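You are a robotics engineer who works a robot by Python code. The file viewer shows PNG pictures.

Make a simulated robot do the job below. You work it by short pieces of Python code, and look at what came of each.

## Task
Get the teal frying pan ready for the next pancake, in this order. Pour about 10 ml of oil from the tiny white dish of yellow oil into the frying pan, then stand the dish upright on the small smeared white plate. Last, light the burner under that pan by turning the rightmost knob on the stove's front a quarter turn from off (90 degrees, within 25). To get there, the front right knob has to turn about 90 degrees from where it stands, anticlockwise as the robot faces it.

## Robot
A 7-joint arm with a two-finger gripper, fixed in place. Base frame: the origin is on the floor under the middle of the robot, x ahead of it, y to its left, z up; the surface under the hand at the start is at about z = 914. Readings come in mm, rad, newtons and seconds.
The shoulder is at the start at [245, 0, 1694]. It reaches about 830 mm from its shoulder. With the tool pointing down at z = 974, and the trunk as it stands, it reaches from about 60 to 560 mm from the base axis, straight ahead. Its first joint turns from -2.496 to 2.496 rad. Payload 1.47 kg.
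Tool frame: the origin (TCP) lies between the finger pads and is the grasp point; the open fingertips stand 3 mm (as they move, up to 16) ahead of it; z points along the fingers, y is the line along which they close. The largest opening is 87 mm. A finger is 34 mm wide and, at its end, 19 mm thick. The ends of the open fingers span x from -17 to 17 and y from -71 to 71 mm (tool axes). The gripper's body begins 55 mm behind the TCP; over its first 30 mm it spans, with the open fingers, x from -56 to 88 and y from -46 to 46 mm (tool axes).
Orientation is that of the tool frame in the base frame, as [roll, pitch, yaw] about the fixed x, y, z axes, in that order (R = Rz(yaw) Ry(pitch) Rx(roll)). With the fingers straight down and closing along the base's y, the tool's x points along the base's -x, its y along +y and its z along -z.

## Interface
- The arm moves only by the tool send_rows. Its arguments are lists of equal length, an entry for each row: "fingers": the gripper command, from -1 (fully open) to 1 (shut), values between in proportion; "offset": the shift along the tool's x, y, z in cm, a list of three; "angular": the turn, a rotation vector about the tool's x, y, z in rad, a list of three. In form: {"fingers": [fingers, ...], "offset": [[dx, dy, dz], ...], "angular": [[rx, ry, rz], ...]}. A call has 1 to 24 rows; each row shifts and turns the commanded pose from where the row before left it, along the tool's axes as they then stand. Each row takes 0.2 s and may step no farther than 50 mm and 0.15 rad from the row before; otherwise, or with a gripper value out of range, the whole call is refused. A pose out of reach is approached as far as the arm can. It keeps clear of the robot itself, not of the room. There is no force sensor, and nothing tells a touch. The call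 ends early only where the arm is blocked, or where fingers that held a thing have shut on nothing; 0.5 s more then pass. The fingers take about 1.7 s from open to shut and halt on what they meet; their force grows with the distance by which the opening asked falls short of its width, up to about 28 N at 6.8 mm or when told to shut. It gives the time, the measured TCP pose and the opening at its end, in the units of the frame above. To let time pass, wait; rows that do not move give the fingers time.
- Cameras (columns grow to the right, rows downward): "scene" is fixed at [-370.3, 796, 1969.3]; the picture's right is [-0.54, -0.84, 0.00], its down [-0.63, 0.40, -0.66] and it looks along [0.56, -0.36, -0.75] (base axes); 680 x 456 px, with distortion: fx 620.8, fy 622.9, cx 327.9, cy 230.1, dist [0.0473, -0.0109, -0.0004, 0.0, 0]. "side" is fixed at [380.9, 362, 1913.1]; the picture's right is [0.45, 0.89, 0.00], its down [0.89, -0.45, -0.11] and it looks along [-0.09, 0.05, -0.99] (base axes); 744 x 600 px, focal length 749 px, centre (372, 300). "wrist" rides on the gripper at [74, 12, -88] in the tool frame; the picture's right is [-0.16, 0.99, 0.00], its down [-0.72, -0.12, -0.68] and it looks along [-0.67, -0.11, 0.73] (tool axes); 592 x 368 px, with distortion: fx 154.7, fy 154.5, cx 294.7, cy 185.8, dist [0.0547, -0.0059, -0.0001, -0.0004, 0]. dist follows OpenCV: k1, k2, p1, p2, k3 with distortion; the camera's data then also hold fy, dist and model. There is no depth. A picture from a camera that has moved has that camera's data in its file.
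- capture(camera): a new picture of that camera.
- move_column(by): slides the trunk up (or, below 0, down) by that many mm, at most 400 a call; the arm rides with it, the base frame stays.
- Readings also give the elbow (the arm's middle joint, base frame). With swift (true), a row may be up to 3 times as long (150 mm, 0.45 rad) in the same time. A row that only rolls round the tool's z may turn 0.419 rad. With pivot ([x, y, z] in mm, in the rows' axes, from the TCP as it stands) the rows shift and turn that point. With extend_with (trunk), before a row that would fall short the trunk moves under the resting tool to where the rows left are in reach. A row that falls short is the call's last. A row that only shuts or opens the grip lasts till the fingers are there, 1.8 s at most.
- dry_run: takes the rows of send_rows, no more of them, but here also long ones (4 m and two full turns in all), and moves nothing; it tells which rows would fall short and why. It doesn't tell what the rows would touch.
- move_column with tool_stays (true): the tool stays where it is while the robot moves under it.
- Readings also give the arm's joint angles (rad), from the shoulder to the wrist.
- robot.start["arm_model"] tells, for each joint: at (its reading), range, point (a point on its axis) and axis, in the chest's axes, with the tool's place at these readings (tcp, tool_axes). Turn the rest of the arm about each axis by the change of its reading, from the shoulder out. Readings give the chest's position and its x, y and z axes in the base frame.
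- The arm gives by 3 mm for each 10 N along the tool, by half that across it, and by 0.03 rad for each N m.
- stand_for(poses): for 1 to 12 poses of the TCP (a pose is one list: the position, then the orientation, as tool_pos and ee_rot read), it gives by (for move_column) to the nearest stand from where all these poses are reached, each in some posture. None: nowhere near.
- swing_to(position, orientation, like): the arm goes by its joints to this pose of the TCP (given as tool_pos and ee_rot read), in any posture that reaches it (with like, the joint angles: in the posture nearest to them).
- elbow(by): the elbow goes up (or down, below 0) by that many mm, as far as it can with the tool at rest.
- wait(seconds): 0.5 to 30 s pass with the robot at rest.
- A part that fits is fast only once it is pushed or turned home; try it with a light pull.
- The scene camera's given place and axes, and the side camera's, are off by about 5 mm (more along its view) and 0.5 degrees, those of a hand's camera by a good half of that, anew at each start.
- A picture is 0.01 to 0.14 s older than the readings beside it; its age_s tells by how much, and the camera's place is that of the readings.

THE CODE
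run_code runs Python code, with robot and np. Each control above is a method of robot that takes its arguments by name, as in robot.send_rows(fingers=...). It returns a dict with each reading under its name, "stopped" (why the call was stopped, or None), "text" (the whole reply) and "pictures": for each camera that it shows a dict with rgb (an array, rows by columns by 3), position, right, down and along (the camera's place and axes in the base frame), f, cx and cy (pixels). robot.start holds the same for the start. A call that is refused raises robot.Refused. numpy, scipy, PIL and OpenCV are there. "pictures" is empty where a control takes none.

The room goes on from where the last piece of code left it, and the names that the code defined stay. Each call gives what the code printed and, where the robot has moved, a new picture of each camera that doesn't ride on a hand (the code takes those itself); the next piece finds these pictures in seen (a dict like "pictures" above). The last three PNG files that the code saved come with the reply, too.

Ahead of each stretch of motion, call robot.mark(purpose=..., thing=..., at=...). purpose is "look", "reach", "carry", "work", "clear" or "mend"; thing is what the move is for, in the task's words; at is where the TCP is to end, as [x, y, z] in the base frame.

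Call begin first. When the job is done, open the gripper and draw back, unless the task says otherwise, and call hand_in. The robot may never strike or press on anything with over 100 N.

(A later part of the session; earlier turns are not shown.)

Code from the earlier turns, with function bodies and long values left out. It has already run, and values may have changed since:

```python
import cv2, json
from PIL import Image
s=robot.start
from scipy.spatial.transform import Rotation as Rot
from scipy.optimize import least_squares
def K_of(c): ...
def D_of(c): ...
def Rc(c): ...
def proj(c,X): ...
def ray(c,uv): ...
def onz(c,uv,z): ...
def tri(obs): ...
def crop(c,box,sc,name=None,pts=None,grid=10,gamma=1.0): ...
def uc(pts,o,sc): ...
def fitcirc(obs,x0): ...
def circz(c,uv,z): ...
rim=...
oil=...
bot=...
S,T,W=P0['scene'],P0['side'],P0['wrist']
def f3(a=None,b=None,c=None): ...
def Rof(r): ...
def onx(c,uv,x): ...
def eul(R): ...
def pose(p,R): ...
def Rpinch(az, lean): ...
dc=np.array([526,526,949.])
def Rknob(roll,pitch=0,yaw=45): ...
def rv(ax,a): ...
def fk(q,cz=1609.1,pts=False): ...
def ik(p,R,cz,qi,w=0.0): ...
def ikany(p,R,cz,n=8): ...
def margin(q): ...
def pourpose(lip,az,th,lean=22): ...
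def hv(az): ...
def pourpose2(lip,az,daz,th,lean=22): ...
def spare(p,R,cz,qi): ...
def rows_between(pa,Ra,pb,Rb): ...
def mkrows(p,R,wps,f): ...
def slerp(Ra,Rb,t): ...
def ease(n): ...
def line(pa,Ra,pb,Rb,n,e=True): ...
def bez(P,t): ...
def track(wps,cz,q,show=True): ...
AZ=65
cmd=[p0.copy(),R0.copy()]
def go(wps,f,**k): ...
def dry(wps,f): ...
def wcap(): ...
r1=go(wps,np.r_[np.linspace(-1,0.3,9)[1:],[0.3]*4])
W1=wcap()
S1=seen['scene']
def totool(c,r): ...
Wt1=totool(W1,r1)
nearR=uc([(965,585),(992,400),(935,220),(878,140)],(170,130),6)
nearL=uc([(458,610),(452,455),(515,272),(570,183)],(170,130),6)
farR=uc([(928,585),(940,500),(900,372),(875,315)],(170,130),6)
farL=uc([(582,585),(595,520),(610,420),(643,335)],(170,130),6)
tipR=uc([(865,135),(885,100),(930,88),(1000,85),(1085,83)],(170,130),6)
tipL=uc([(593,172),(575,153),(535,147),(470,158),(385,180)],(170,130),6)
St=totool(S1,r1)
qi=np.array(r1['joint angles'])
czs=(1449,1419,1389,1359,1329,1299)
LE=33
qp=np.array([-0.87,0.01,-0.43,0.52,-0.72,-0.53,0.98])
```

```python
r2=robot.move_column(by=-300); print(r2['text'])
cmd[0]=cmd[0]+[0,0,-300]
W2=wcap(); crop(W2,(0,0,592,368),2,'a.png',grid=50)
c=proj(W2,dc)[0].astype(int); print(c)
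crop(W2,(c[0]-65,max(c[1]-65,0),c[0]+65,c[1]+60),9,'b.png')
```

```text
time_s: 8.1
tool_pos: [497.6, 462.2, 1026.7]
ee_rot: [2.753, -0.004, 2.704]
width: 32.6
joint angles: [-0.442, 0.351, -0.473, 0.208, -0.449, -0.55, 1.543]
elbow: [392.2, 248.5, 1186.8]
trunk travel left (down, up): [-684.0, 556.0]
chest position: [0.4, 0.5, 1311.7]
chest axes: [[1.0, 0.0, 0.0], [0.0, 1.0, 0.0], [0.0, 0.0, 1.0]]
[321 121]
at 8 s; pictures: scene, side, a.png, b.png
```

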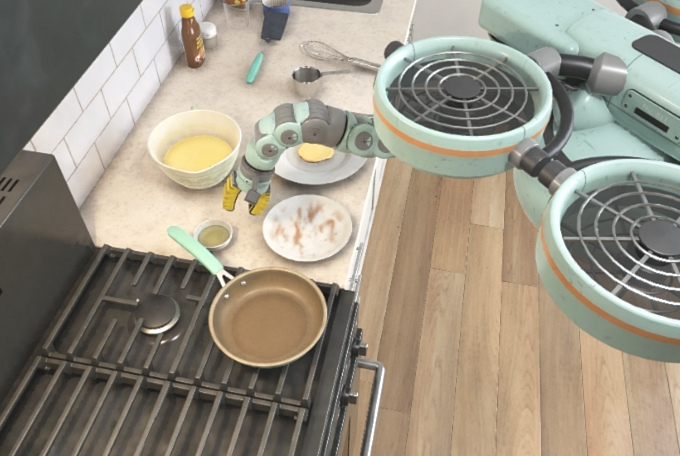

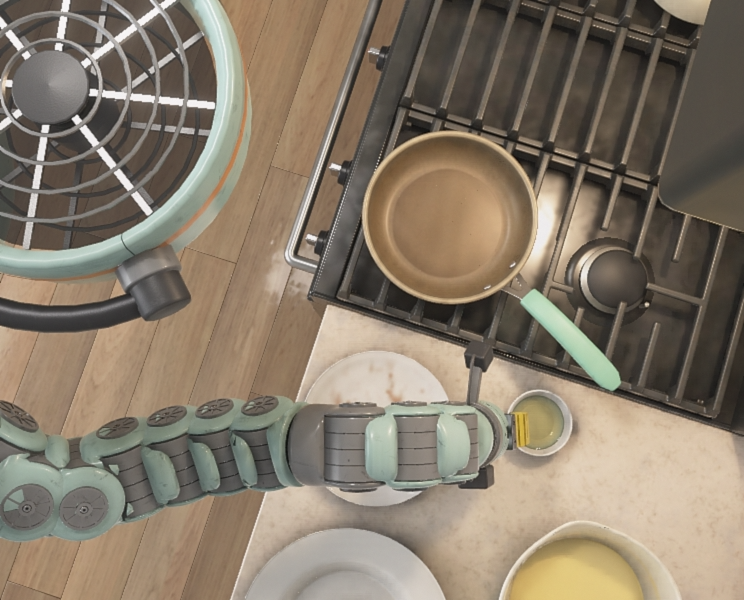

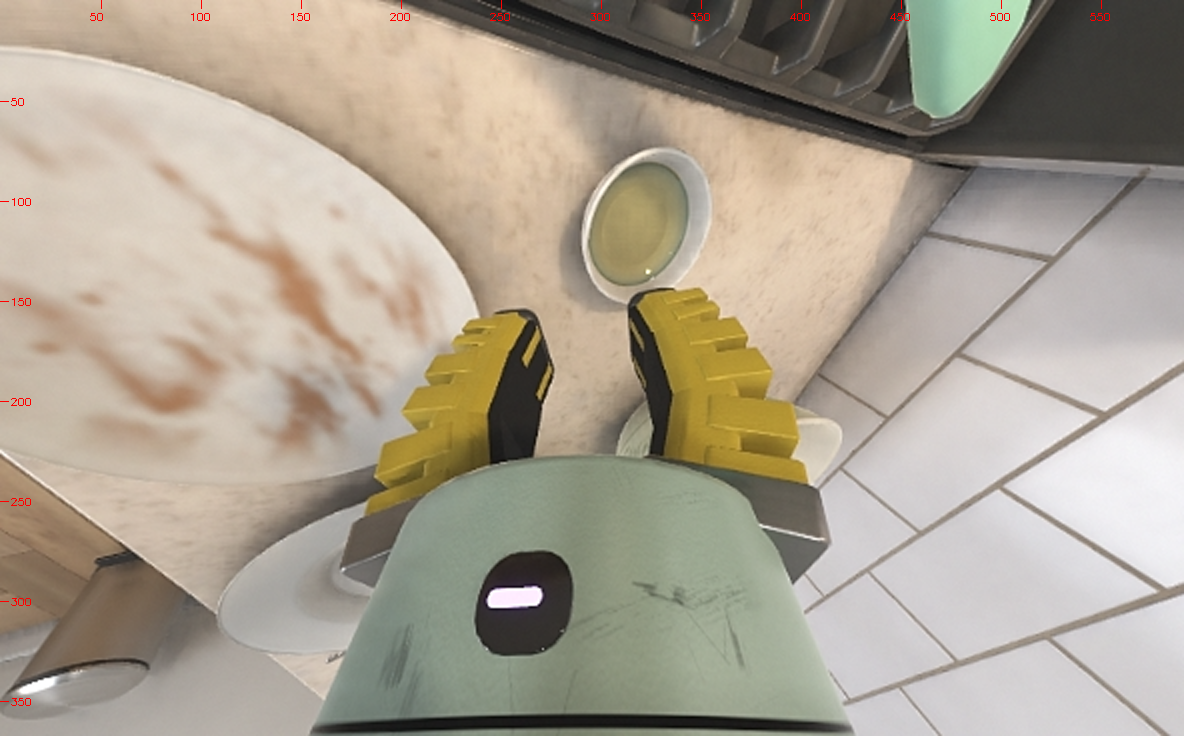

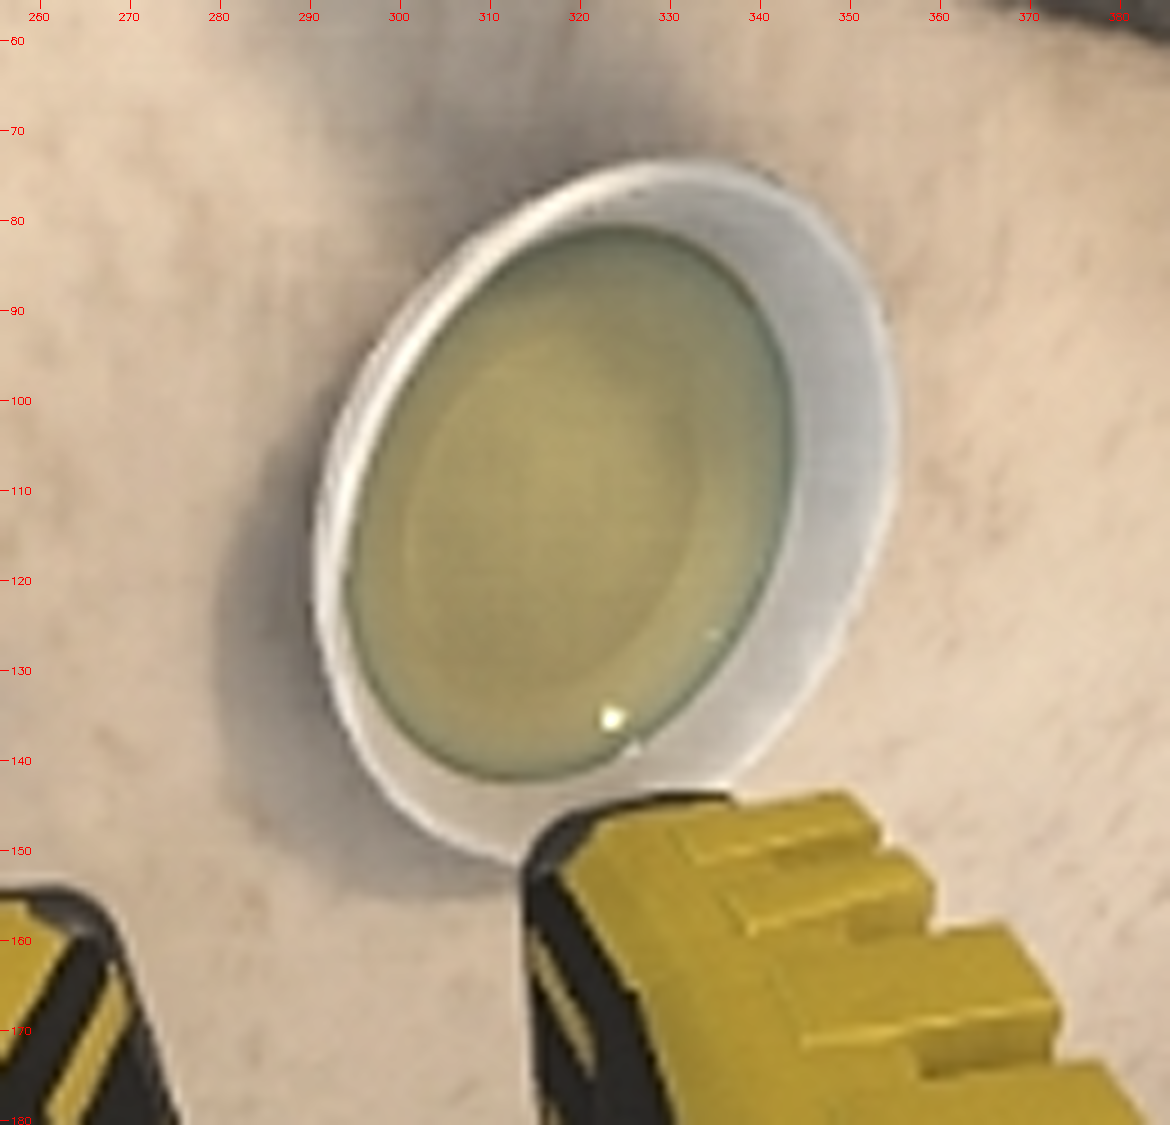

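```python
from scipy.ndimage import map_coordinates, gaussian_filter1d
def gray(c): return c['rgb'].astype(float).mean(2)
def circ(C,r,th,Rm=np.eye(3)): return np.array(C)+ (np.c_[np.cos(th),np.sin(th),0*th]*np.reshape(r,(-1,1)))@Rm.T
def edges(c,C,r,kind,span=2.5,n=72,img=None,Rm=np.eye(3)):
    g=gray(c) if img is None else img; out=[];st=[]
    dr=np.linspace(-span,span,51)
    for t in np.linspace(0,2*np.pi,n,endpoint=False):
        prof=0
        for dt in (-0.03,0,0.03):
            uv=proj(c,circ(C,r+dr,np.full(51,t+dt),Rm)); prof=prof+map_coordinates(g,[uv[:,1],uv[:,0]],order=1)/3
        uv=proj(c,circ(C,r+dr,np.full(51,t),Rm))
        sg=0.45*50/np.linalg.norm(uv[0]-uv[-1])
        v={'max':lambda:gaussian_filter1d(prof,sg,mode='nearest'),'min':lambda:-gaussian_filter1d(prof,sg,mode='nearest'),'up':lambda:gaussian_filter1d(prof,sg,order=1,mode='nearest'),'down':lambda:-gaussian_filter1d(prof,sg,order=1,mode='nearest')}[kind]()
        i=np.argmax(v)
        if 2<i<48: out.append(uv[i])
    return np.array(out)
def circzr(c,uv,z):
    X=onz(c,uv,z)
    o=least_squares(lambda x:np.linalg.norm(X[:,:2]-x[:2],axis=1)-x[2],list(X[:,:2].mean(0))+[30],loss='cauchy',f_scale=0.2); return o.x,np.median(abs(o.fun))
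rimW2=uc([(680,167),(800,210),(870,310),(893,430),(860,580),(780,730),(430,835),(350,720),(330,600),(350,470),(410,345),(490,250),(580,190)],(256,56),9)
oilW2=uc([(615,224),(720,265),(780,360),(796,450),(765,590),(690,705),(590,772),(515,785),(420,755),(360,680),(344,610),(520,250)],(256,56),9)
botW2=uc([(560,335),(700,460),(670,590),(600,665),(520,692),(440,655),(407,560),(430,450),(490,370)],(256,56),9)
rimW1=uc([(395,128),(560,210),(645,440),(570,630),(435,685),(260,600),(188,380),(260,185)],(235,55),14)
oilW1=uc([(385,168),(540,260),(590,430),(530,590),(420,638),(280,575),(208,385),(270,215)],(235,55),14)
rimW0=uc([(760,153),(845,185),(872,245),(840,360),(745,495),(615,612),(480,687),(370,710),(280,685),(255,600),(320,450),(410,335),(520,240),(640,180)],(430,35),11)
views={'S':(S,rim['scene'],oil['scene']),'T':(T,rim['side'],oil['side']),'W0':(W,rimW0,oil['wrist']),'W1':(W1,rimW1,oilW1),'W2':(W2,rimW2,oilW2)}
E={}
for k,(c,a,b) in views.items():
    x,_=circzr(c,a,949); ea=edges(c,[x[0],x[1],949],x[2]-(1.2 if k in 'ST' else 0),'max',span=2)
    x,_=circzr(c,b,937); eb=edges(c,[x[0],x[1],937],x[2],'up',span=2,img=c['rgb'][:,:,2].astype(float))
    E[k]=(c,ea,eb)
    print(k,[ (z,np.round(circzr(c,ea,z)[0],1)) for z in (946,950,954)],round(circzr(c,ea,950)[1],2))
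    print('   ',[ (z,np.round(circzr(c,eb,z)[0],1)) for z in (930,934,938)],round(circzr(c,eb,934)[1],2))
print('bot',[ (z,np.round(circzr(W2,botW2,z)[0],1)) for z in (916,920,924,928)])
print('bot',[ (z,np.round(circzr(W,bot['wrist'],z)[0],1)) for z in (916,920,924,928)])
print('bot',[ (z,np.round(circzr(T,bot['side'],z)[0],1)) for z in (916,920,924,928)])
crop(W2,(276,66,366,161),11,'a.png',pts=np.r_[E['W2'][1],E['W2'][2]])
print(np.round(totool(W2,r2)['position'],1))
for i in range(3):
    rr=robot.capture(camera='wrist'); print({k:v for k,v in rr.items() if k not in('pictures',)},rr['pictures']['wrist']['position'])
```

```text
S [(946, array([523. , 520.6,  41. ])), (950, array([521.4, 523.3,  42. ])), (954, array([515.2, 524.3,  40.3]))] 0.68
    [(930, array([526.6, 521.2,  34.8])), (934, array([523.1, 522.3,  34.7])), (938, array([519.7, 523.3,  34.6]))] 0.17
T [(946, array([525.8, 526.7,  40.6])), (950, array([525.2, 526. ,  40.4])), (954, array([524.6, 525.3,  40.3]))] 0.12
    [(930, array([526.8, 527.6,  35.2])), (934, array([526.2, 526.9,  35. ])), (938, array([525.6, 526.2,  34.9]))] 0.1
W0 [(946, array([527.5, 529.8,  41.1])), (950, array([526.2, 526.2,  40.7])), (954, array([525. , 522.6,  40.3]))] 0.33
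    [(930, array([529. , 532.7,  35.9])), (934, array([527.7, 529.2,  35.6])), (938, array([526.5, 525.7,  35.2]))] 0.34
W1 [(946, array([526.6, 530.8,  40.4])), (950, array([525.7, 530.3,  40. ])), (954, array([524.8, 529.8,  39.7]))] 0.26
    [(930, array([527.4, 531.6,  35.9])), (934, array([526.5, 531.1,  35.6])), (938, array([525.7, 530.6,  35.3]))] 0.27
W2 [(946, array([526.9, 531.7,  41.1])), (950, array([524.4, 530.4,  40.2])), (954, array([521.9, 529.1,  39.2]))] 0.2
    [(930, array([528.8, 533. ,  35.9])), (934, array([526.5, 531.7,  35.1])), (938, array([524.1, 530.5,  34.3]))] 0.13
bot [(916, array([533.3, 535.6,  24.6])), (920, array([531. , 534.4,  24.1])), (924, array([528.8, 533.2,  23.6])), (928, array([526.5, 532. ,  23.1]))]
bot [(916, array([530.1, 538.5,  24. ])), (920, array([528.9, 535.1,  23.8])), (924, array([527.7, 531.7,  23.6])), (928, array([526.5, 528.3,  23.4]))]
bot [(916, array([527.8, 529. ,  23.1])), (920, array([527.2, 528.4,  23. ])), (924, array([526.6, 527.7,  22.9])), (928, array([526.1, 527. ,  22.8]))]
[ 75.1  14.8 -89.1]
{'stopped': None, 'text': 'taken', 'taken': ''} [ 421.4  475.7 1115.1]
{'stopped': None, 'text': 'taken', 'taken': ''} [ 421.4  475.7 1115.1]
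{'stopped': None, 'text': 'taken', 'taken': ''} [ 421.4  475.7 1115.1]
at 8 s; pictures: a.png
```

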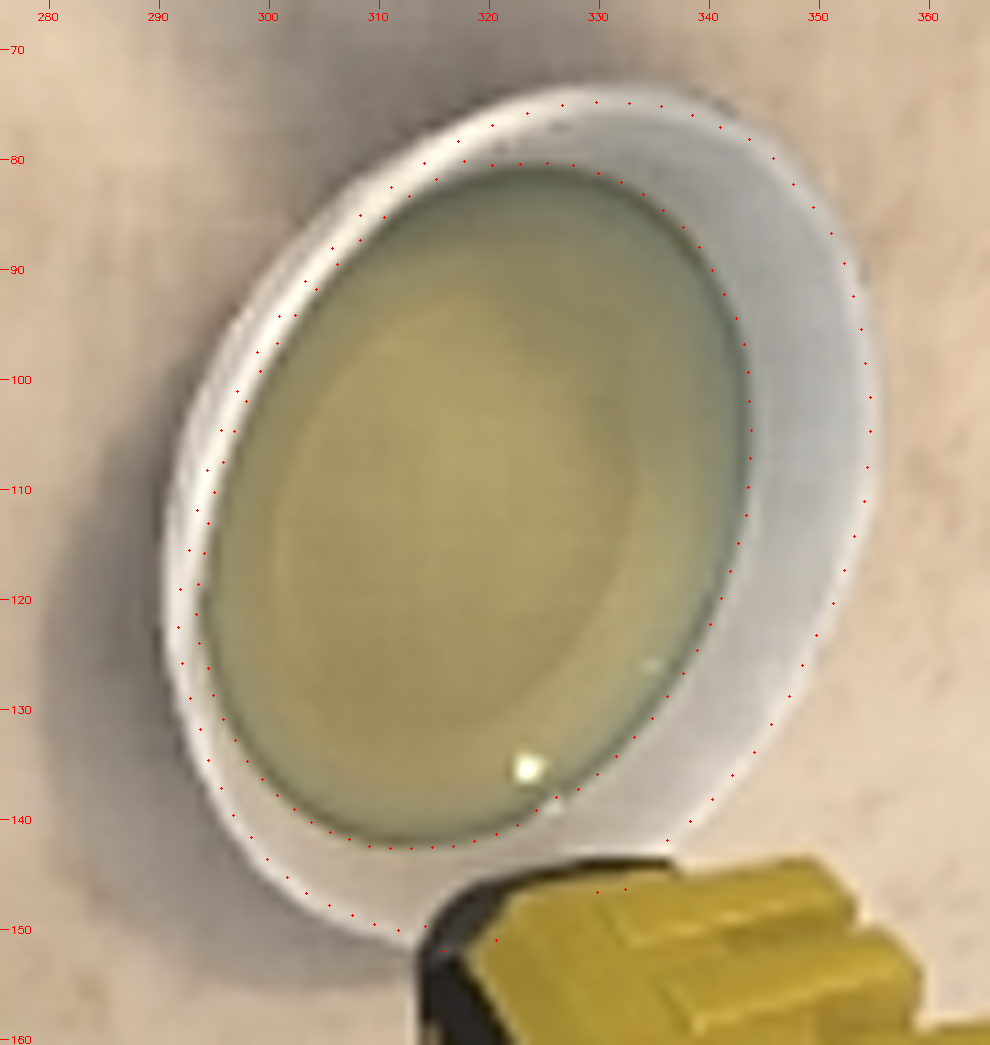

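```python
CT=np.array([74,12,-88.])
Mcam=np.mean([Rc(totool(c,r)) for c,r in ((W,s),(W1,r1),(W2,r2))],0); u,_,vt=np.linalg.svd(Mcam); Mcam=u@vt
def tcp_from(c):
    R=Rc(c).T@Mcam; return c['position']-R@CT,R
for c,r in ((W,s),(W1,r1),(W2,r2)):
    a,B=fk(np.array(r['joint angles']),r['chest position'][2]); print(np.round(tcp_from(c)[0],1),r['tool_pos'],np.round(a,1))
print(cmd[0])
# counter height by plane sweep between wrist views
def ortho(c,z,xs,ys):
    X,Y=np.meshgrid(xs,ys); uv=proj(c,np.c_[X.ravel(),Y.ravel(),np.full(X.size,z)])
    return map_coordinates(gray(c),[uv[:,1],uv[:,0]],order=1).reshape(X.shape)
from scipy.ndimage import gaussian_filter
def hp(a): return gaussian_filter(a,2)-gaussian_filter(a,7)
xs=np.arange(520,600.);ys=np.arange(415,465.)
for nm,(A,B) in {'W0W1':(W,W1),'W0T':(W,T)}.items():
    best=[]
    for z in range(904,926,2):
        a=hp(ortho(A,z,xs,ys));b=hp(ortho(B,z,xs,ys)); best.append((z,round(float(np.corrcoef(a.ravel(),b.ravel())[0,1]),2)))
    print(nm,best)
xs=np.arange(425,470.);ys=np.arange(452,490.)
for nm,(A,B) in {'W0W2':(W,W2),'W0W1':(W,W1)}.items():
    best=[]
    for z in range(904,926,2):
        a=hp(ortho(A,z,xs,ys));b=hp(ortho(B,z,xs,ys)); best.append((z,round(float(np.corrcoef(a.ravel(),b.ravel())[0,1]),2)))
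    print(nm,best)
dc=np.array([526.3,531.4,947.])
LE=24;Rg=Rpinch(AZ,LE)
pg=dc-37.4*hv(AZ)+[0,0,-7.7]-Rg[:,2]*3.5
print(pg, dry(line(cmd[0],cmd[1],pg-[0,0,2],Rg,8),0.55))
S2=seen['scene'];T2=seen['side']
crop(S2,(180,150,300,260),9,'a.png');crop(T2,(450,330,590,500),6,'b.png')
```

```text
[ 475.5  154.4 1261.8] [474.4, 154.7, 1260.8] [ 475.   154.9 1260.9]
[ 498.4  463.7 1329.2] [497.1, 464.3, 1327.8] [ 497.5  462.8 1326.9]
[ 497.4  464.7 1028.7] [497.6, 462.2, 1026.7] [ 497.   462.5 1027. ]
[ 497.16794189  464.16945186 1026.90286982]
W0W1 [(904, -0.24), (906, -0.2), (908, -0.12), (910, 0.0), (912, 0.16), (914, 0.35), (916, 0.54), (918, 0.63), (920, 0.52), (922, 0.33), (924, 0.16)]
W0T [(904, -0.27), (906, -0.26), (908, -0.23), (910, -0.16), (912, -0.05), (914, 0.13), (916, 0.4), (918, 0.72), (920, 0.9), (922, 0.92), (924, 0.82)]
W0W2 [(904, -0.17), (906, -0.14), (908, -0.12), (910, -0.11), (912, -0.1), (914, -0.08), (916, -0.05), (918, 0.04), (920, 0.22), (922, 0.42), (924, 0.39)]
W0W1 [(904, -0.19), (906, -0.22), (908, -0.25), (910, -0.27), (912, -0.27), (914, -0.24), (916, -0.19), (918, -0.08), (920, 0.14), (922, 0.42), (924, 0.41)]
[509.89244685 496.21388871 942.4974091 ] every row is in reach
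at 8 s; pictures: scene, side, a.png, b.png
```

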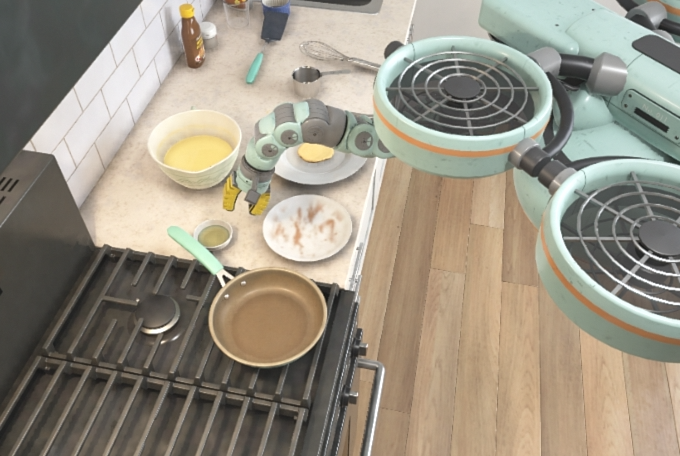

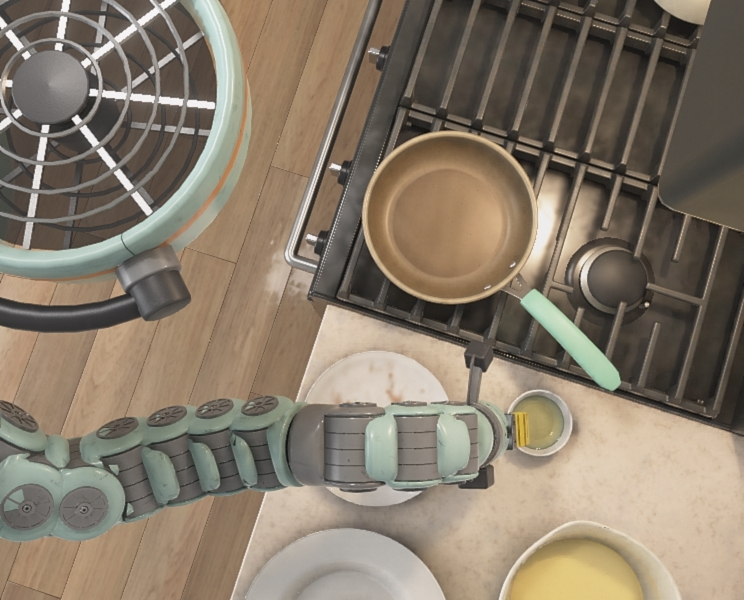

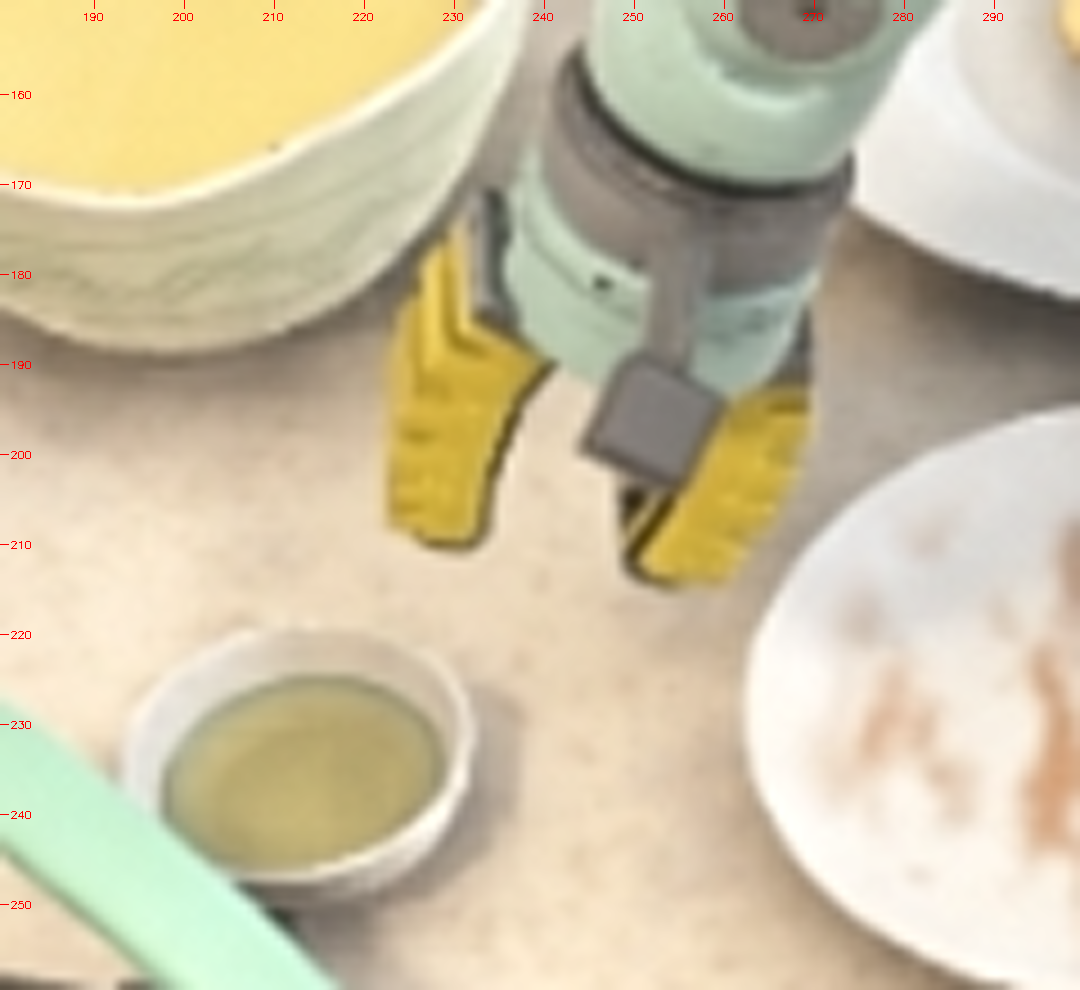

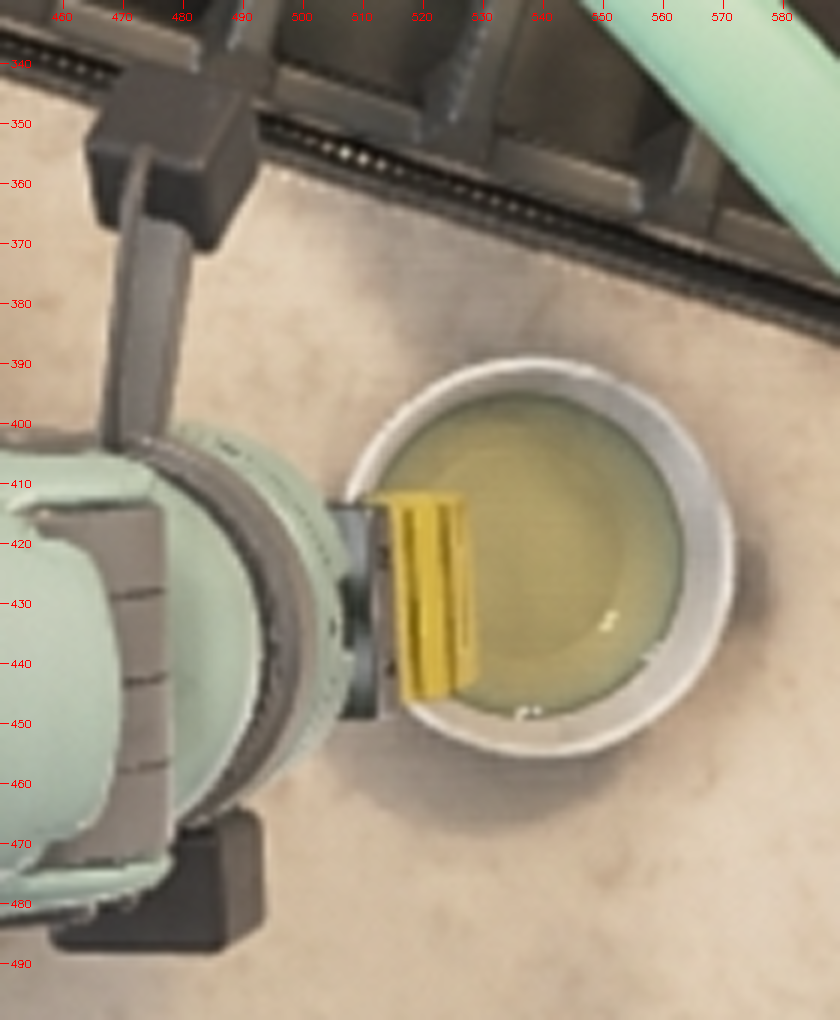

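```python
cams={'S':S,'T':T,'W0':W,'W1':W1,'W2':W2}
xs=np.arange(250,900.);ys=np.arange(100,780.)
O={k:ortho(c,917,xs,ys) for k,c in cams.items()}
def hp2(a): return gaussian_filter(a,1.5)-gaussian_filter(a,6)
H={k:hp2(v).astype(np.float32) for k,v in O.items()}
im=np.vstack([np.hstack([O['S'],O['T'],O['W0']]),np.hstack([O['W1'],O['W2'],np.clip(128+12*H['T'],0,255)])])
Image.fromarray(im.astype(np.uint8)).resize((1460,1020)).save('a.png')
def free(x,y,m=24):
    p=np.array([x,y])
    return (x+y-619)/1.414>m and (x-y+87)/1.414>m+12 and np.linalg.norm(p-[526,528])>50+m and np.linalg.norm(p-[440,340])>108+m and np.linalg.norm(p-[770,470])>125+m and np.linalg.norm(p-[655,165])>150+m and (x+y-619)/1.414<560
feats=[]
for x in range(280,870,18):
  for y in range(130,750,18):
    if not free(x,y): continue
    i,j=y-100,x-250; hw=17
    ref=H['T'][i-hw:i+hw+1,j-hw:j+hw+1]
    if O['T'][i-hw-5:i+hw+6,j-hw-5:j+hw+6].min()<1: continue
    ob={'T':proj(T,[x,y,917])[0]}
    for k in ('S','W0','W1','W2'):
        m=hw+12
        if i-m<0 or j-m<0: continue
        big=H[k][i-m:i+m+1,j-m:j+m+1]
        if big.shape!=(2*m+1,2*m+1): continue
        cc=cv2.matchTemplate(big,ref,cv2.TM_CCOEFF_NORMED); a,b=np.unravel_index(cc.argmax(),cc.shape)
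        if cc.max()<0.68 or a in(0,24) or b in (0,24): continue
        da=0.5*(cc[a-1,b]-cc[a+1,b])/(cc[a-1,b]-2*cc[a,b]+cc[a+1,b]); db=0.5*(cc[a,b-1]-cc[a,b+1])/(cc[a,b-1]-2*cc[a,b]+cc[a,b+1])
        ob[k]=proj(cams[k],[x+b+db-12,y+a+da-12,917])[0]
    if len(ob)>1: feats.append(((x,y),ob))
print(len(feats),{k:sum(k in o for _,o in feats) for k in cams})
```

```text
107 {'S': 91, 'T': 107, 'W0': 85, 'W1': 101, 'W2': 55}
at 8 s; pictures: a.png
```

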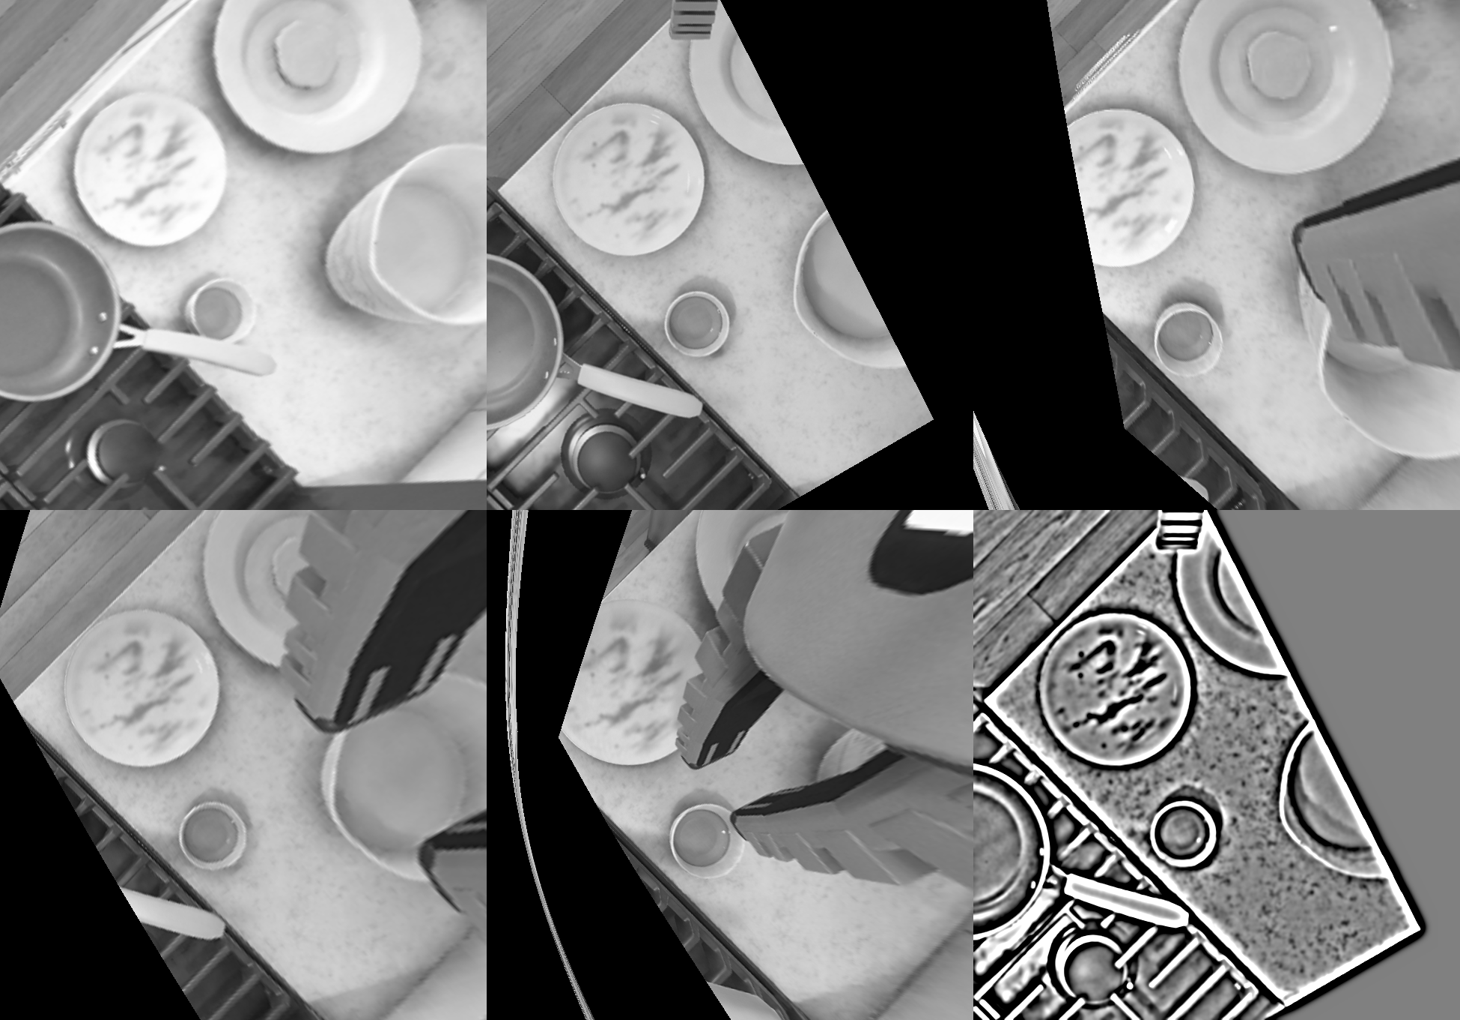

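```python
def adj(c,d):
    o=dict(c); Rm=Rot.from_rotvec(d[3:6]).as_matrix(); M=Rc(c)
    o['position']=c['position']+d[:3]
    for i,k in enumerate(('right','down','along')): o[k]=Rm@M[i]
    return o
def adjw(c,m,n=np.zeros(6)):
    _,R=tcp_from(c); return adj(c,np.r_[R@m[:3]+n[:3],R@m[3:]+n[3:]])
def build(x):
    return {'S':adj(S,x[0:6]),'T':adj(T,x[6:12]),'W0':adjw(W,x[12:18],x[18:24]),'W1':adjw(W1,x[12:18],x[24:30]),'W2':adjw(W2,x[12:18],x[30:36])}
idx={k:np.array([i for i,(_,o) in enumerate(feats) if k in o]) for k in cams}
uvs={k:np.array([feats[i][1][k] for i in idx[k]]) for k in cams}
ptf=[((441,489),(636,517)),((357,556),(712,450)),((1047,803),(108,370)),((997,1047),(180,157)),((160,560),(893,524)),((905,243),(163,893)),((850,272),(220,862))]
fR=uc([(372,515),(325,590),(292,705),(285,790),(265,820),(148,770)],(185,10),10); fL=uc([(568,570),(572,650),(535,770),(480,840),(485,870),(605,882)],(185,10),10)
def rob(r): return np.sign(r)*np.sqrt(2*np.log1p(r*r/2))
def resid(x,zs):
    C=build(x); z=x[36]; r=[]
    A=np.full((len(feats),5,2),np.nan)
    for j,k in enumerate(cams): A[idx[k],j]=onz(C[k],uvs[k],z)[:,:2]
    d=(A-np.nanmean(A,1,keepdims=True)).ravel(); r+=list(rob(d[~np.isnan(d)]/0.4)*0.6)
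    for k in ('T','W0','W1','W2'):
        X=onz(C[k],E[k][1],x[39]); r+=list(rob((np.linalg.norm(X[:,:2]-x[37:39],axis=1)-x[40])/0.5)*0.3)
    for k in cams:
        X=onz(C[k],E[k][2],x[41]); r+=list(rob((np.linalg.norm(X[:,:2]-x[37:39],axis=1)-x[42])/0.4)*0.3)
    for a,b in ptf:
        ob=[(C['S'],uc(a,(155,185),5)),(C['T'],uc(b,(275,115),3))]; X,_=tri(ob)
        for c,uv in ob: r+=list((proj(c,X)[0]-uv)/0.5)
    St=totool(C['S'],{'ee_rot':r1['ee_rot'],'tool_pos':[497.6,463.7,1327.8]}); r.append(np.mean(onx(St,fR,17)[:,1]+onx(St,fL,17)[:,1])/2/0.8)
    r+=list(x[0:3]/4)+list(x[3:6]/0.007)+list(x[6:9]/4)+list(x[9:12]/0.007)+list(x[12:15]/2.2)+list(x[15:18]/0.004)
    for o in (18,24,30): r+=list(x[o:o+3]/0.9)+list(x[o+3:o+6]/0.002)
    r.append((z-914)/zs)
    return np.array(r)
x0=np.r_[np.zeros(36),917,526,529,946,40.6,934,35]
for zs in (20,0.7):
    o=least_squares(resid,x0,args=(zs,),x_scale='jac',max_nfev=40); xb=o.x
    np.set_printoptions(suppress=True,linewidth=160)
    print(zs,round(o.cost,1)); print(np.round(xb[:36].reshape(6,6),4)); print(np.round(xb[36:],1))
C=build(xb)
for k,uv in (('W2',botW2),('W0',bot['wrist']),('T',bot['side'])): print(k,[ (z,np.round(circzr(C[k],uv,z)[0],1)) for z in (916,920,924)])
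```

```text
20 60.6
[[ 1.8679  1.073   3.2149  0.0069 -0.0017  0.0008]
 [ 3.7113  1.5886  4.9802  0.0019  0.0019 -0.0004]
 [-1.3218  0.9644  0.1512  0.0009 -0.0019 -0.002 ]
 [ 0.0732  0.6827  0.3494 -0.0001 -0.      0.0005]
 [-0.3113  0.2344 -0.4324  0.0002  0.0006  0.0005]
 [ 0.2987 -0.6034 -0.1131 -0.0006 -0.0009 -0.0007]]
[917.3 528.7 530.9 946.7  40.9 934.5  35.1]
0.7 61.4
[[ 0.8718  1.9997  3.266   0.0071 -0.0012  0.0008]
 [ 4.1168  1.5906  4.3934  0.002   0.0019 -0.0004]
 [-1.6924  0.5767  2.1488  0.0008 -0.0018 -0.002 ]
 [ 0.1299  0.6367  0.3571 -0.0001 -0.0001  0.0005]
 [-0.296   0.2714 -0.2805  0.0003  0.0005  0.0006]
 [ 0.3342 -0.5404 -0.5885 -0.0005 -0.0007 -0.0007]]
[914.2 529.5 531.4 943.7  41.  931.6  35.2]
W2 [(916, array([534.9, 534.5,  24.4])), (920, array([532.7, 533.3,  23.9])), (924, array([530.4, 532.1,  23.4]))]
W0 [(916, array([531.2, 538.1,  23.9])), (920, array([530.1, 534.6,  23.7])), (924, array([528.9, 531.2,  23.5]))]
T [(916, array([530.8, 533.3,  23.2])), (920, array([530.2, 532.6,  23.1])), (924, array([529.6, 531.9,  23. ]))]
at 8 s; pictures: none, as the robot has not moved
```

```python
mount=xb[12:18].copy(); dS=xb[0:6].copy(); dT=xb[6:12].copy()
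tp1={'ee_rot':r1['ee_rot'],'tool_pos':[497.8,463.8,1328.3]}
St=totool(C['S'],tp1)
fR2=uc([(372,515),(325,590),(292,705),(287,780),(270,815),(245,822),(200,808),(148,770)],(185,10),10); fL2=uc([(560,570),(565,650),(525,770),(474,835),(480,865),(505,882),(545,890),(605,882)],(185,10),10)
print(np.round(np.c_[onx(St,fR2,17)[:,1:],onx(St,fL2,17)[:,1:]],1))
Wt1=totool(C['W1'],tp1)
for x in (17,15): print(np.round(np.c_[onx(Wt1,np.r_[nearR,tipR],x)[:,1:],onx(Wt1,np.r_[nearL,tipL],x)[:,1:]],1))
# triangulate rib corners
for a,b in (((148,770),(1085,83)),((605,882),(385,180)),((325,590),(992,400)),((572,650),(450,455)),((292,705),(937,220)),((535,770),(513,272))):
    print(tri([(St,uc(a,(185,10),10)),(Wt1,uc(b,(170,130),6))]))
```

```text
[[ 16.1 -51.1 -16.3 -50.1]
 [ 19.9 -35.  -21.3 -35.4]
 [ 19.7 -11.5 -21.3 -10.2]
 [ 16.8   3.4 -16.5   5.2]
 [ 17.9  11.2 -19.1  10.9]
 [ 21.6  13.8 -24.2  13.1]
 [ 29.5  13.2 -31.3  12.8]
 [ 39.6   8.2 -40.9   8.2]]
[[ 18.5 -52.5 -16.6 -51. ]
 [ 23.3 -36.6 -20.8 -36.3]
 [ 22.3 -12.6 -20.  -12.4]
 [ 18.3   3.1 -16.5   3. ]
 [ 17.    4.5 -14.1   4.7]
 [ 20.   11.5 -16.9   9.4]
 [ 25.3  12.7 -22.2  12.1]
 [ 32.9  11.  -30.3  11.6]
 [ 41.6   8.7 -40.3   9.1]]
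[[ 18.7 -51.3 -17.7 -49.7]
 [ 23.6 -34.8 -22.  -34.5]
 [ 22.6  -9.9 -21.2  -9.7]
 [ 18.5   6.4 -17.6   6.2]
 [ 17.2   7.8 -15.    8. ]
 [ 20.2  15.  -17.9  12.9]
 [ 25.7  16.3 -23.5  15.7]
 [ 33.6  14.5 -31.9  15.1]
 [ 42.6  12.1 -42.2  12.5]]
(array([18.71037085, 40.40427739,  6.5170136 ]), [array([-0.2, -0.3]), array([-0.8, -0.5])])
(array([ 17.13557509, -40.46273088,   8.42165375]), [array([-0.3,  0.1]), array([-0.6,  0.4])])
(array([ 22.49046552,  21.69777696, -39.91408859]), [array([-0.3, -0.9]), array([-2.1, -2.7])])
(array([ 13.45545745, -23.17322392, -33.27476858]), [array([-0.1,  0.1]), array([-0.2,  0.3])])
(array([ 18.72124193,  21.18011157, -13.60305011]), [array([-0.6, -0.6]), array([-2.2, -1.2])])
(array([ 13.1913282 , -23.16783922,  -7.7345153 ]), [array([-0.4,  0.1]), array([-1. ,  0.6])])
at 8 s; pictures: none, as the robot has not moved
```

```python
def r2d(a): a=np.radians(a); return np.array([[np.cos(a),-np.sin(a)],[np.sin(a),np.cos(a)]])
B0=np.array([17.5,-51.]);J1=np.array([22.,-35.5]);J2=np.array([21.5,-11.5])
dist_=np.array([(20.6,-11.5),(16.4,4.5),(16.4,7.5),(18.3,11.2),(23,13.6),(31,13),(40.5,8.5),(44,-5)])
def finger(dt):
    P=(dist_-J2)@r2d(11.5*dt).T+J2; P=(P-J1)@r2d(17.5*dt).T+J1; return (P-B0)@r2d(22*dt).T+B0
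from scipy.optimize import brentq
def fing_w(w): return finger(brentq(lambda t:finger(t)[:,0].min()-w/2,-0.5,1))
print(np.round(fing_w(7),1).tolist())
dc=np.array([529.5,531.4,943.7])
sc=7; im=np.full((3*60*sc,150*sc,3),255,np.uint8)
for n,LE in enumerate((16,20,24)):
    def px(P): P=np.array(P,float); return np.c_[(P[:,0]+90)*sc,(968-P[:,1]+60*n)*sc].astype(np.int32)
    prof=[(-24,914),(-34,922),(-41,936),(-42.3,943),(-41,944),(-39.5,943),(-35,931.6),(-30,926),(-23,923),(0,923)]
    cv2.polylines(im,[px(prof),px([(-90,914),(60,914)]),px([(-35,931.6),(35,931.6)])],False,(0,0,0),1)
    l=np.radians(LE); M=np.array([[np.cos(l),np.sin(l)],[np.sin(l),-np.cos(l)]])
    F=fing_w(7); zc=F[F[:,0].argmin(),1]; tcp=np.array([-37.4,943.7-7.5])-np.array([0,zc])@M
    for w_,col in ((18,(0,0,255)),(7,(255,0,0))):
        F=fing_w(w_)
        a=F@M+tcp;b=(F*[-1,1])@M+tcp; cv2.polylines(im,[px(a),px(b)],False,col,1); print(LE,w_,np.round(tcp,1),round(a[:,1].min(),1),round(b[:,1].min(),1))
Image.fromarray(im).save('a.png')
for LE in (18,20,22):
    Rg=Rpinch(AZ,LE); pg=dc-37.4*hv(AZ)+[0,0,-7.5]-Rg[:,2]*zc
    print(LE,np.round(pg,1),spare(pg,Rg,1309,qi),dry(line(cmd[0],cmd[1],pg,Rg,8),0.6))
```

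```text
[[13.1, -12.1], [4.4, 2.0], [3.5, 4.8], [4.2, 8.9], [8.0, 12.6], [15.8, 14.4], [26.2, 12.9], [33.6, 1.0]]
16 18 [-38.7 940.9] 931.9 920.9
16 7 [-38.7 940.9] 930.9 921.2
20 18 [-39.1 940.8] 933.0 918.9
20 7 [-39.1 940.8] 931.6 919.7
24 18 [-39.4 940.6] 934.2 916.9
24 7 [-39.4 940.6] 932.4 918.2
18 [513.1 496.1 940.8] -6 would fall short: row 7 (row 7: the arm can't take that pose from this posture; short by 5.0 mm and 0.0 rad; the last pose is in reach with the trunk moved by -50.0 mm; with extend_with the robot looks for a place from which the rows are in reach)
20 [513.  496.  940.8] -2 every row is in reach
22 [512.9 495.9 940.7] 0 every row is in reach
at 8 s; pictures: scene, side, a.png
```

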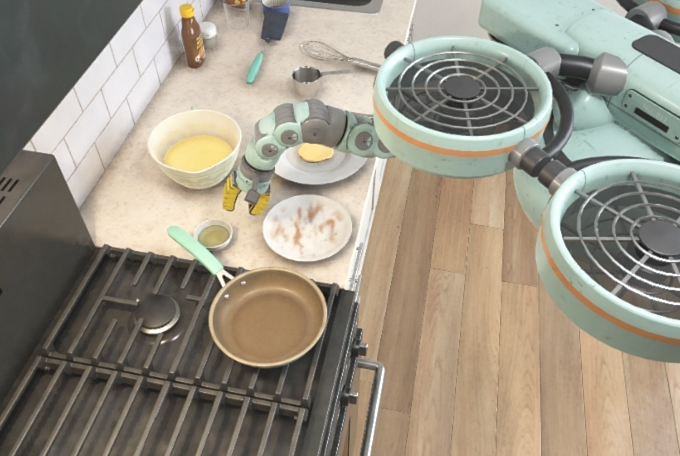

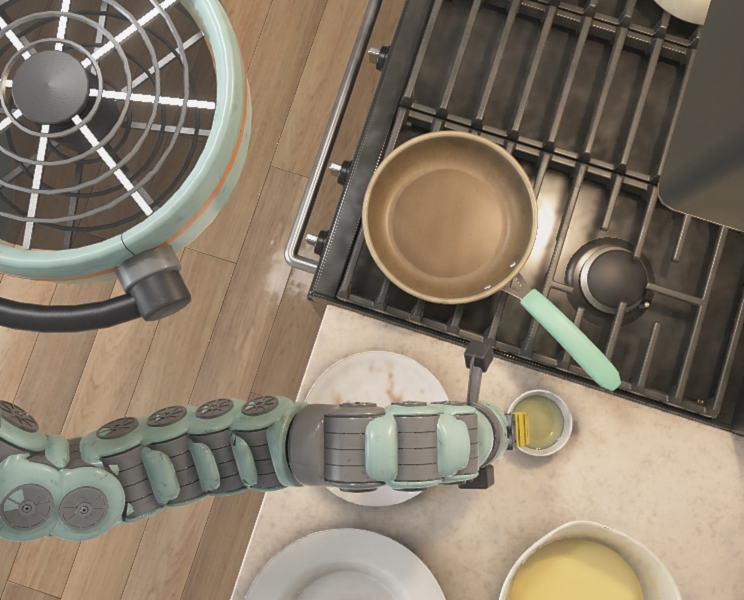

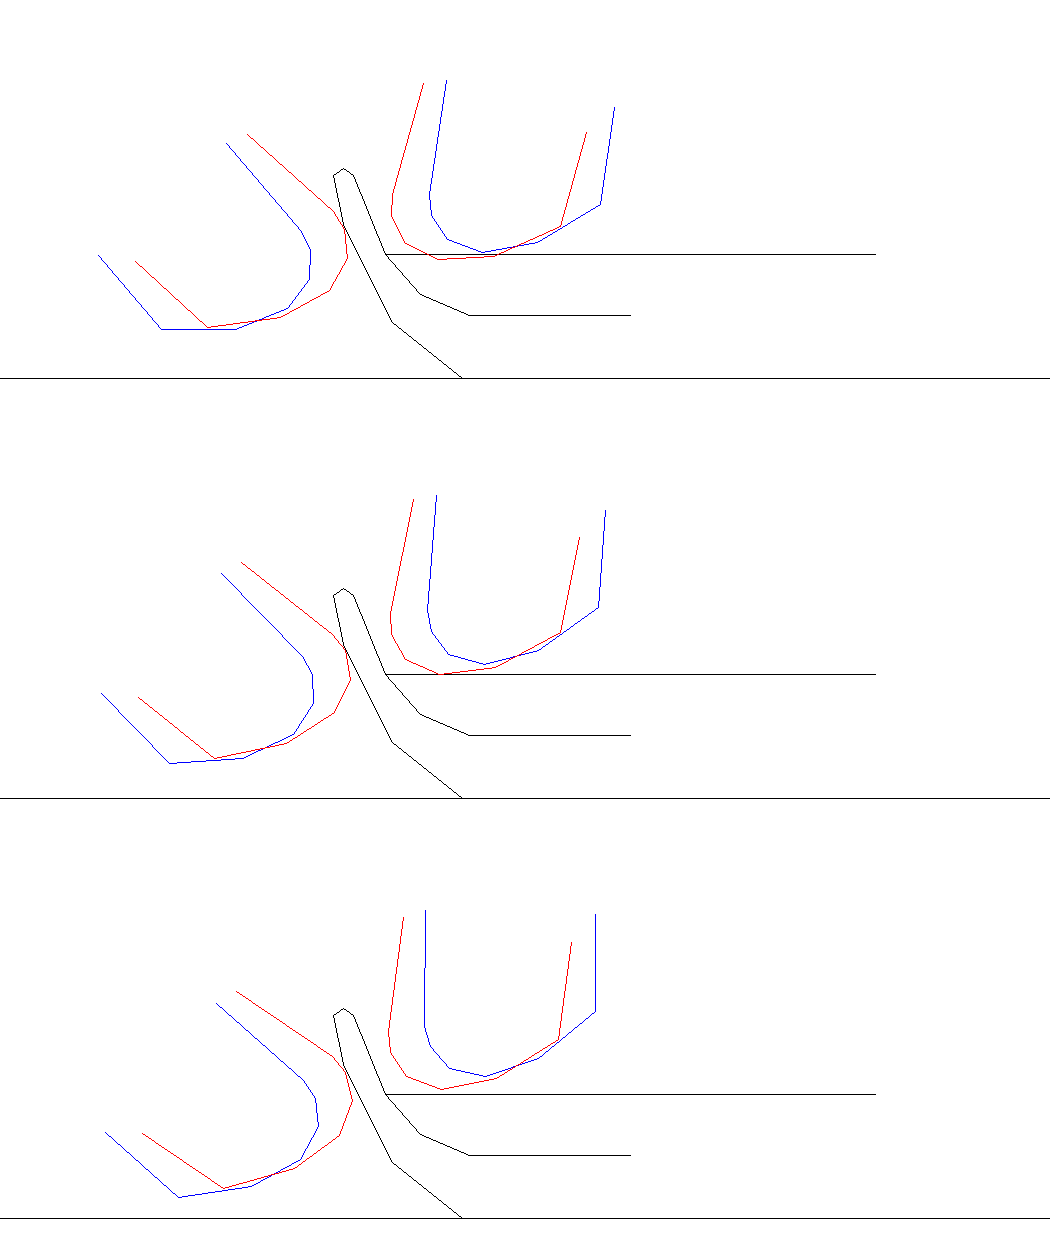

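```python
LE=24;Rg=Rpinch(AZ,LE)
pg=np.r_[(dc-39.6*hv(AZ))[:2],940.0]
p_a=pg-Rg[:,2]*6
wps=[(bez([cmd[0],p_a-Rg[:,2]*30,p_a],t),slerp(cmd[1],Rg,t)) for t in ease(9)]
robot.mark(purpose='reach',thing='tiny white dish of yellow oil',at=[float(v) for v in pg])
r3=go(wps,[0.4,0.5]+[0.58]*7)
W3=wcap(); C3=adjw(W3,mount)
print(np.round(tcp_from(W3)[0]-cmd[0],1))
th=np.linspace(0,2*np.pi,90)
crop(C3,(200,60,440,250),6,'a.png',pts=np.r_[proj(C3,circ(dc,41,th)),proj(C3,circ(dc-[0,0,12.1],35.2,th))])
```

```text
time_s: 10.3
tool_pos: [511.3, 492.2, 946.0]
ee_rot: [2.724, -0.006, 2.702]
width: 20.5
joint angles: [-0.618, 0.426, -0.293, 0.038, -0.19, -0.354, 1.649]
elbow: [420.0, 266.0, 1174.7]
joints allow a turn about the tool's z of: [1.396, -4.538]
trunk travel left (down, up): [-684.0, 556.0]
chest position: [0.4, 0.5, 1311.7]
chest axes: [[1.0, 0.0, -0.0001], [0.0, 1.0, 0.0], [0.0001, 0.0, 1.0]] | stopped None
err [-0.4 -1.1  0.5] [ 0.001  0.006 -0.003]
[ 0.1 -1.9  2.5]
at 10 s; pictures: scene, side, a.png
```

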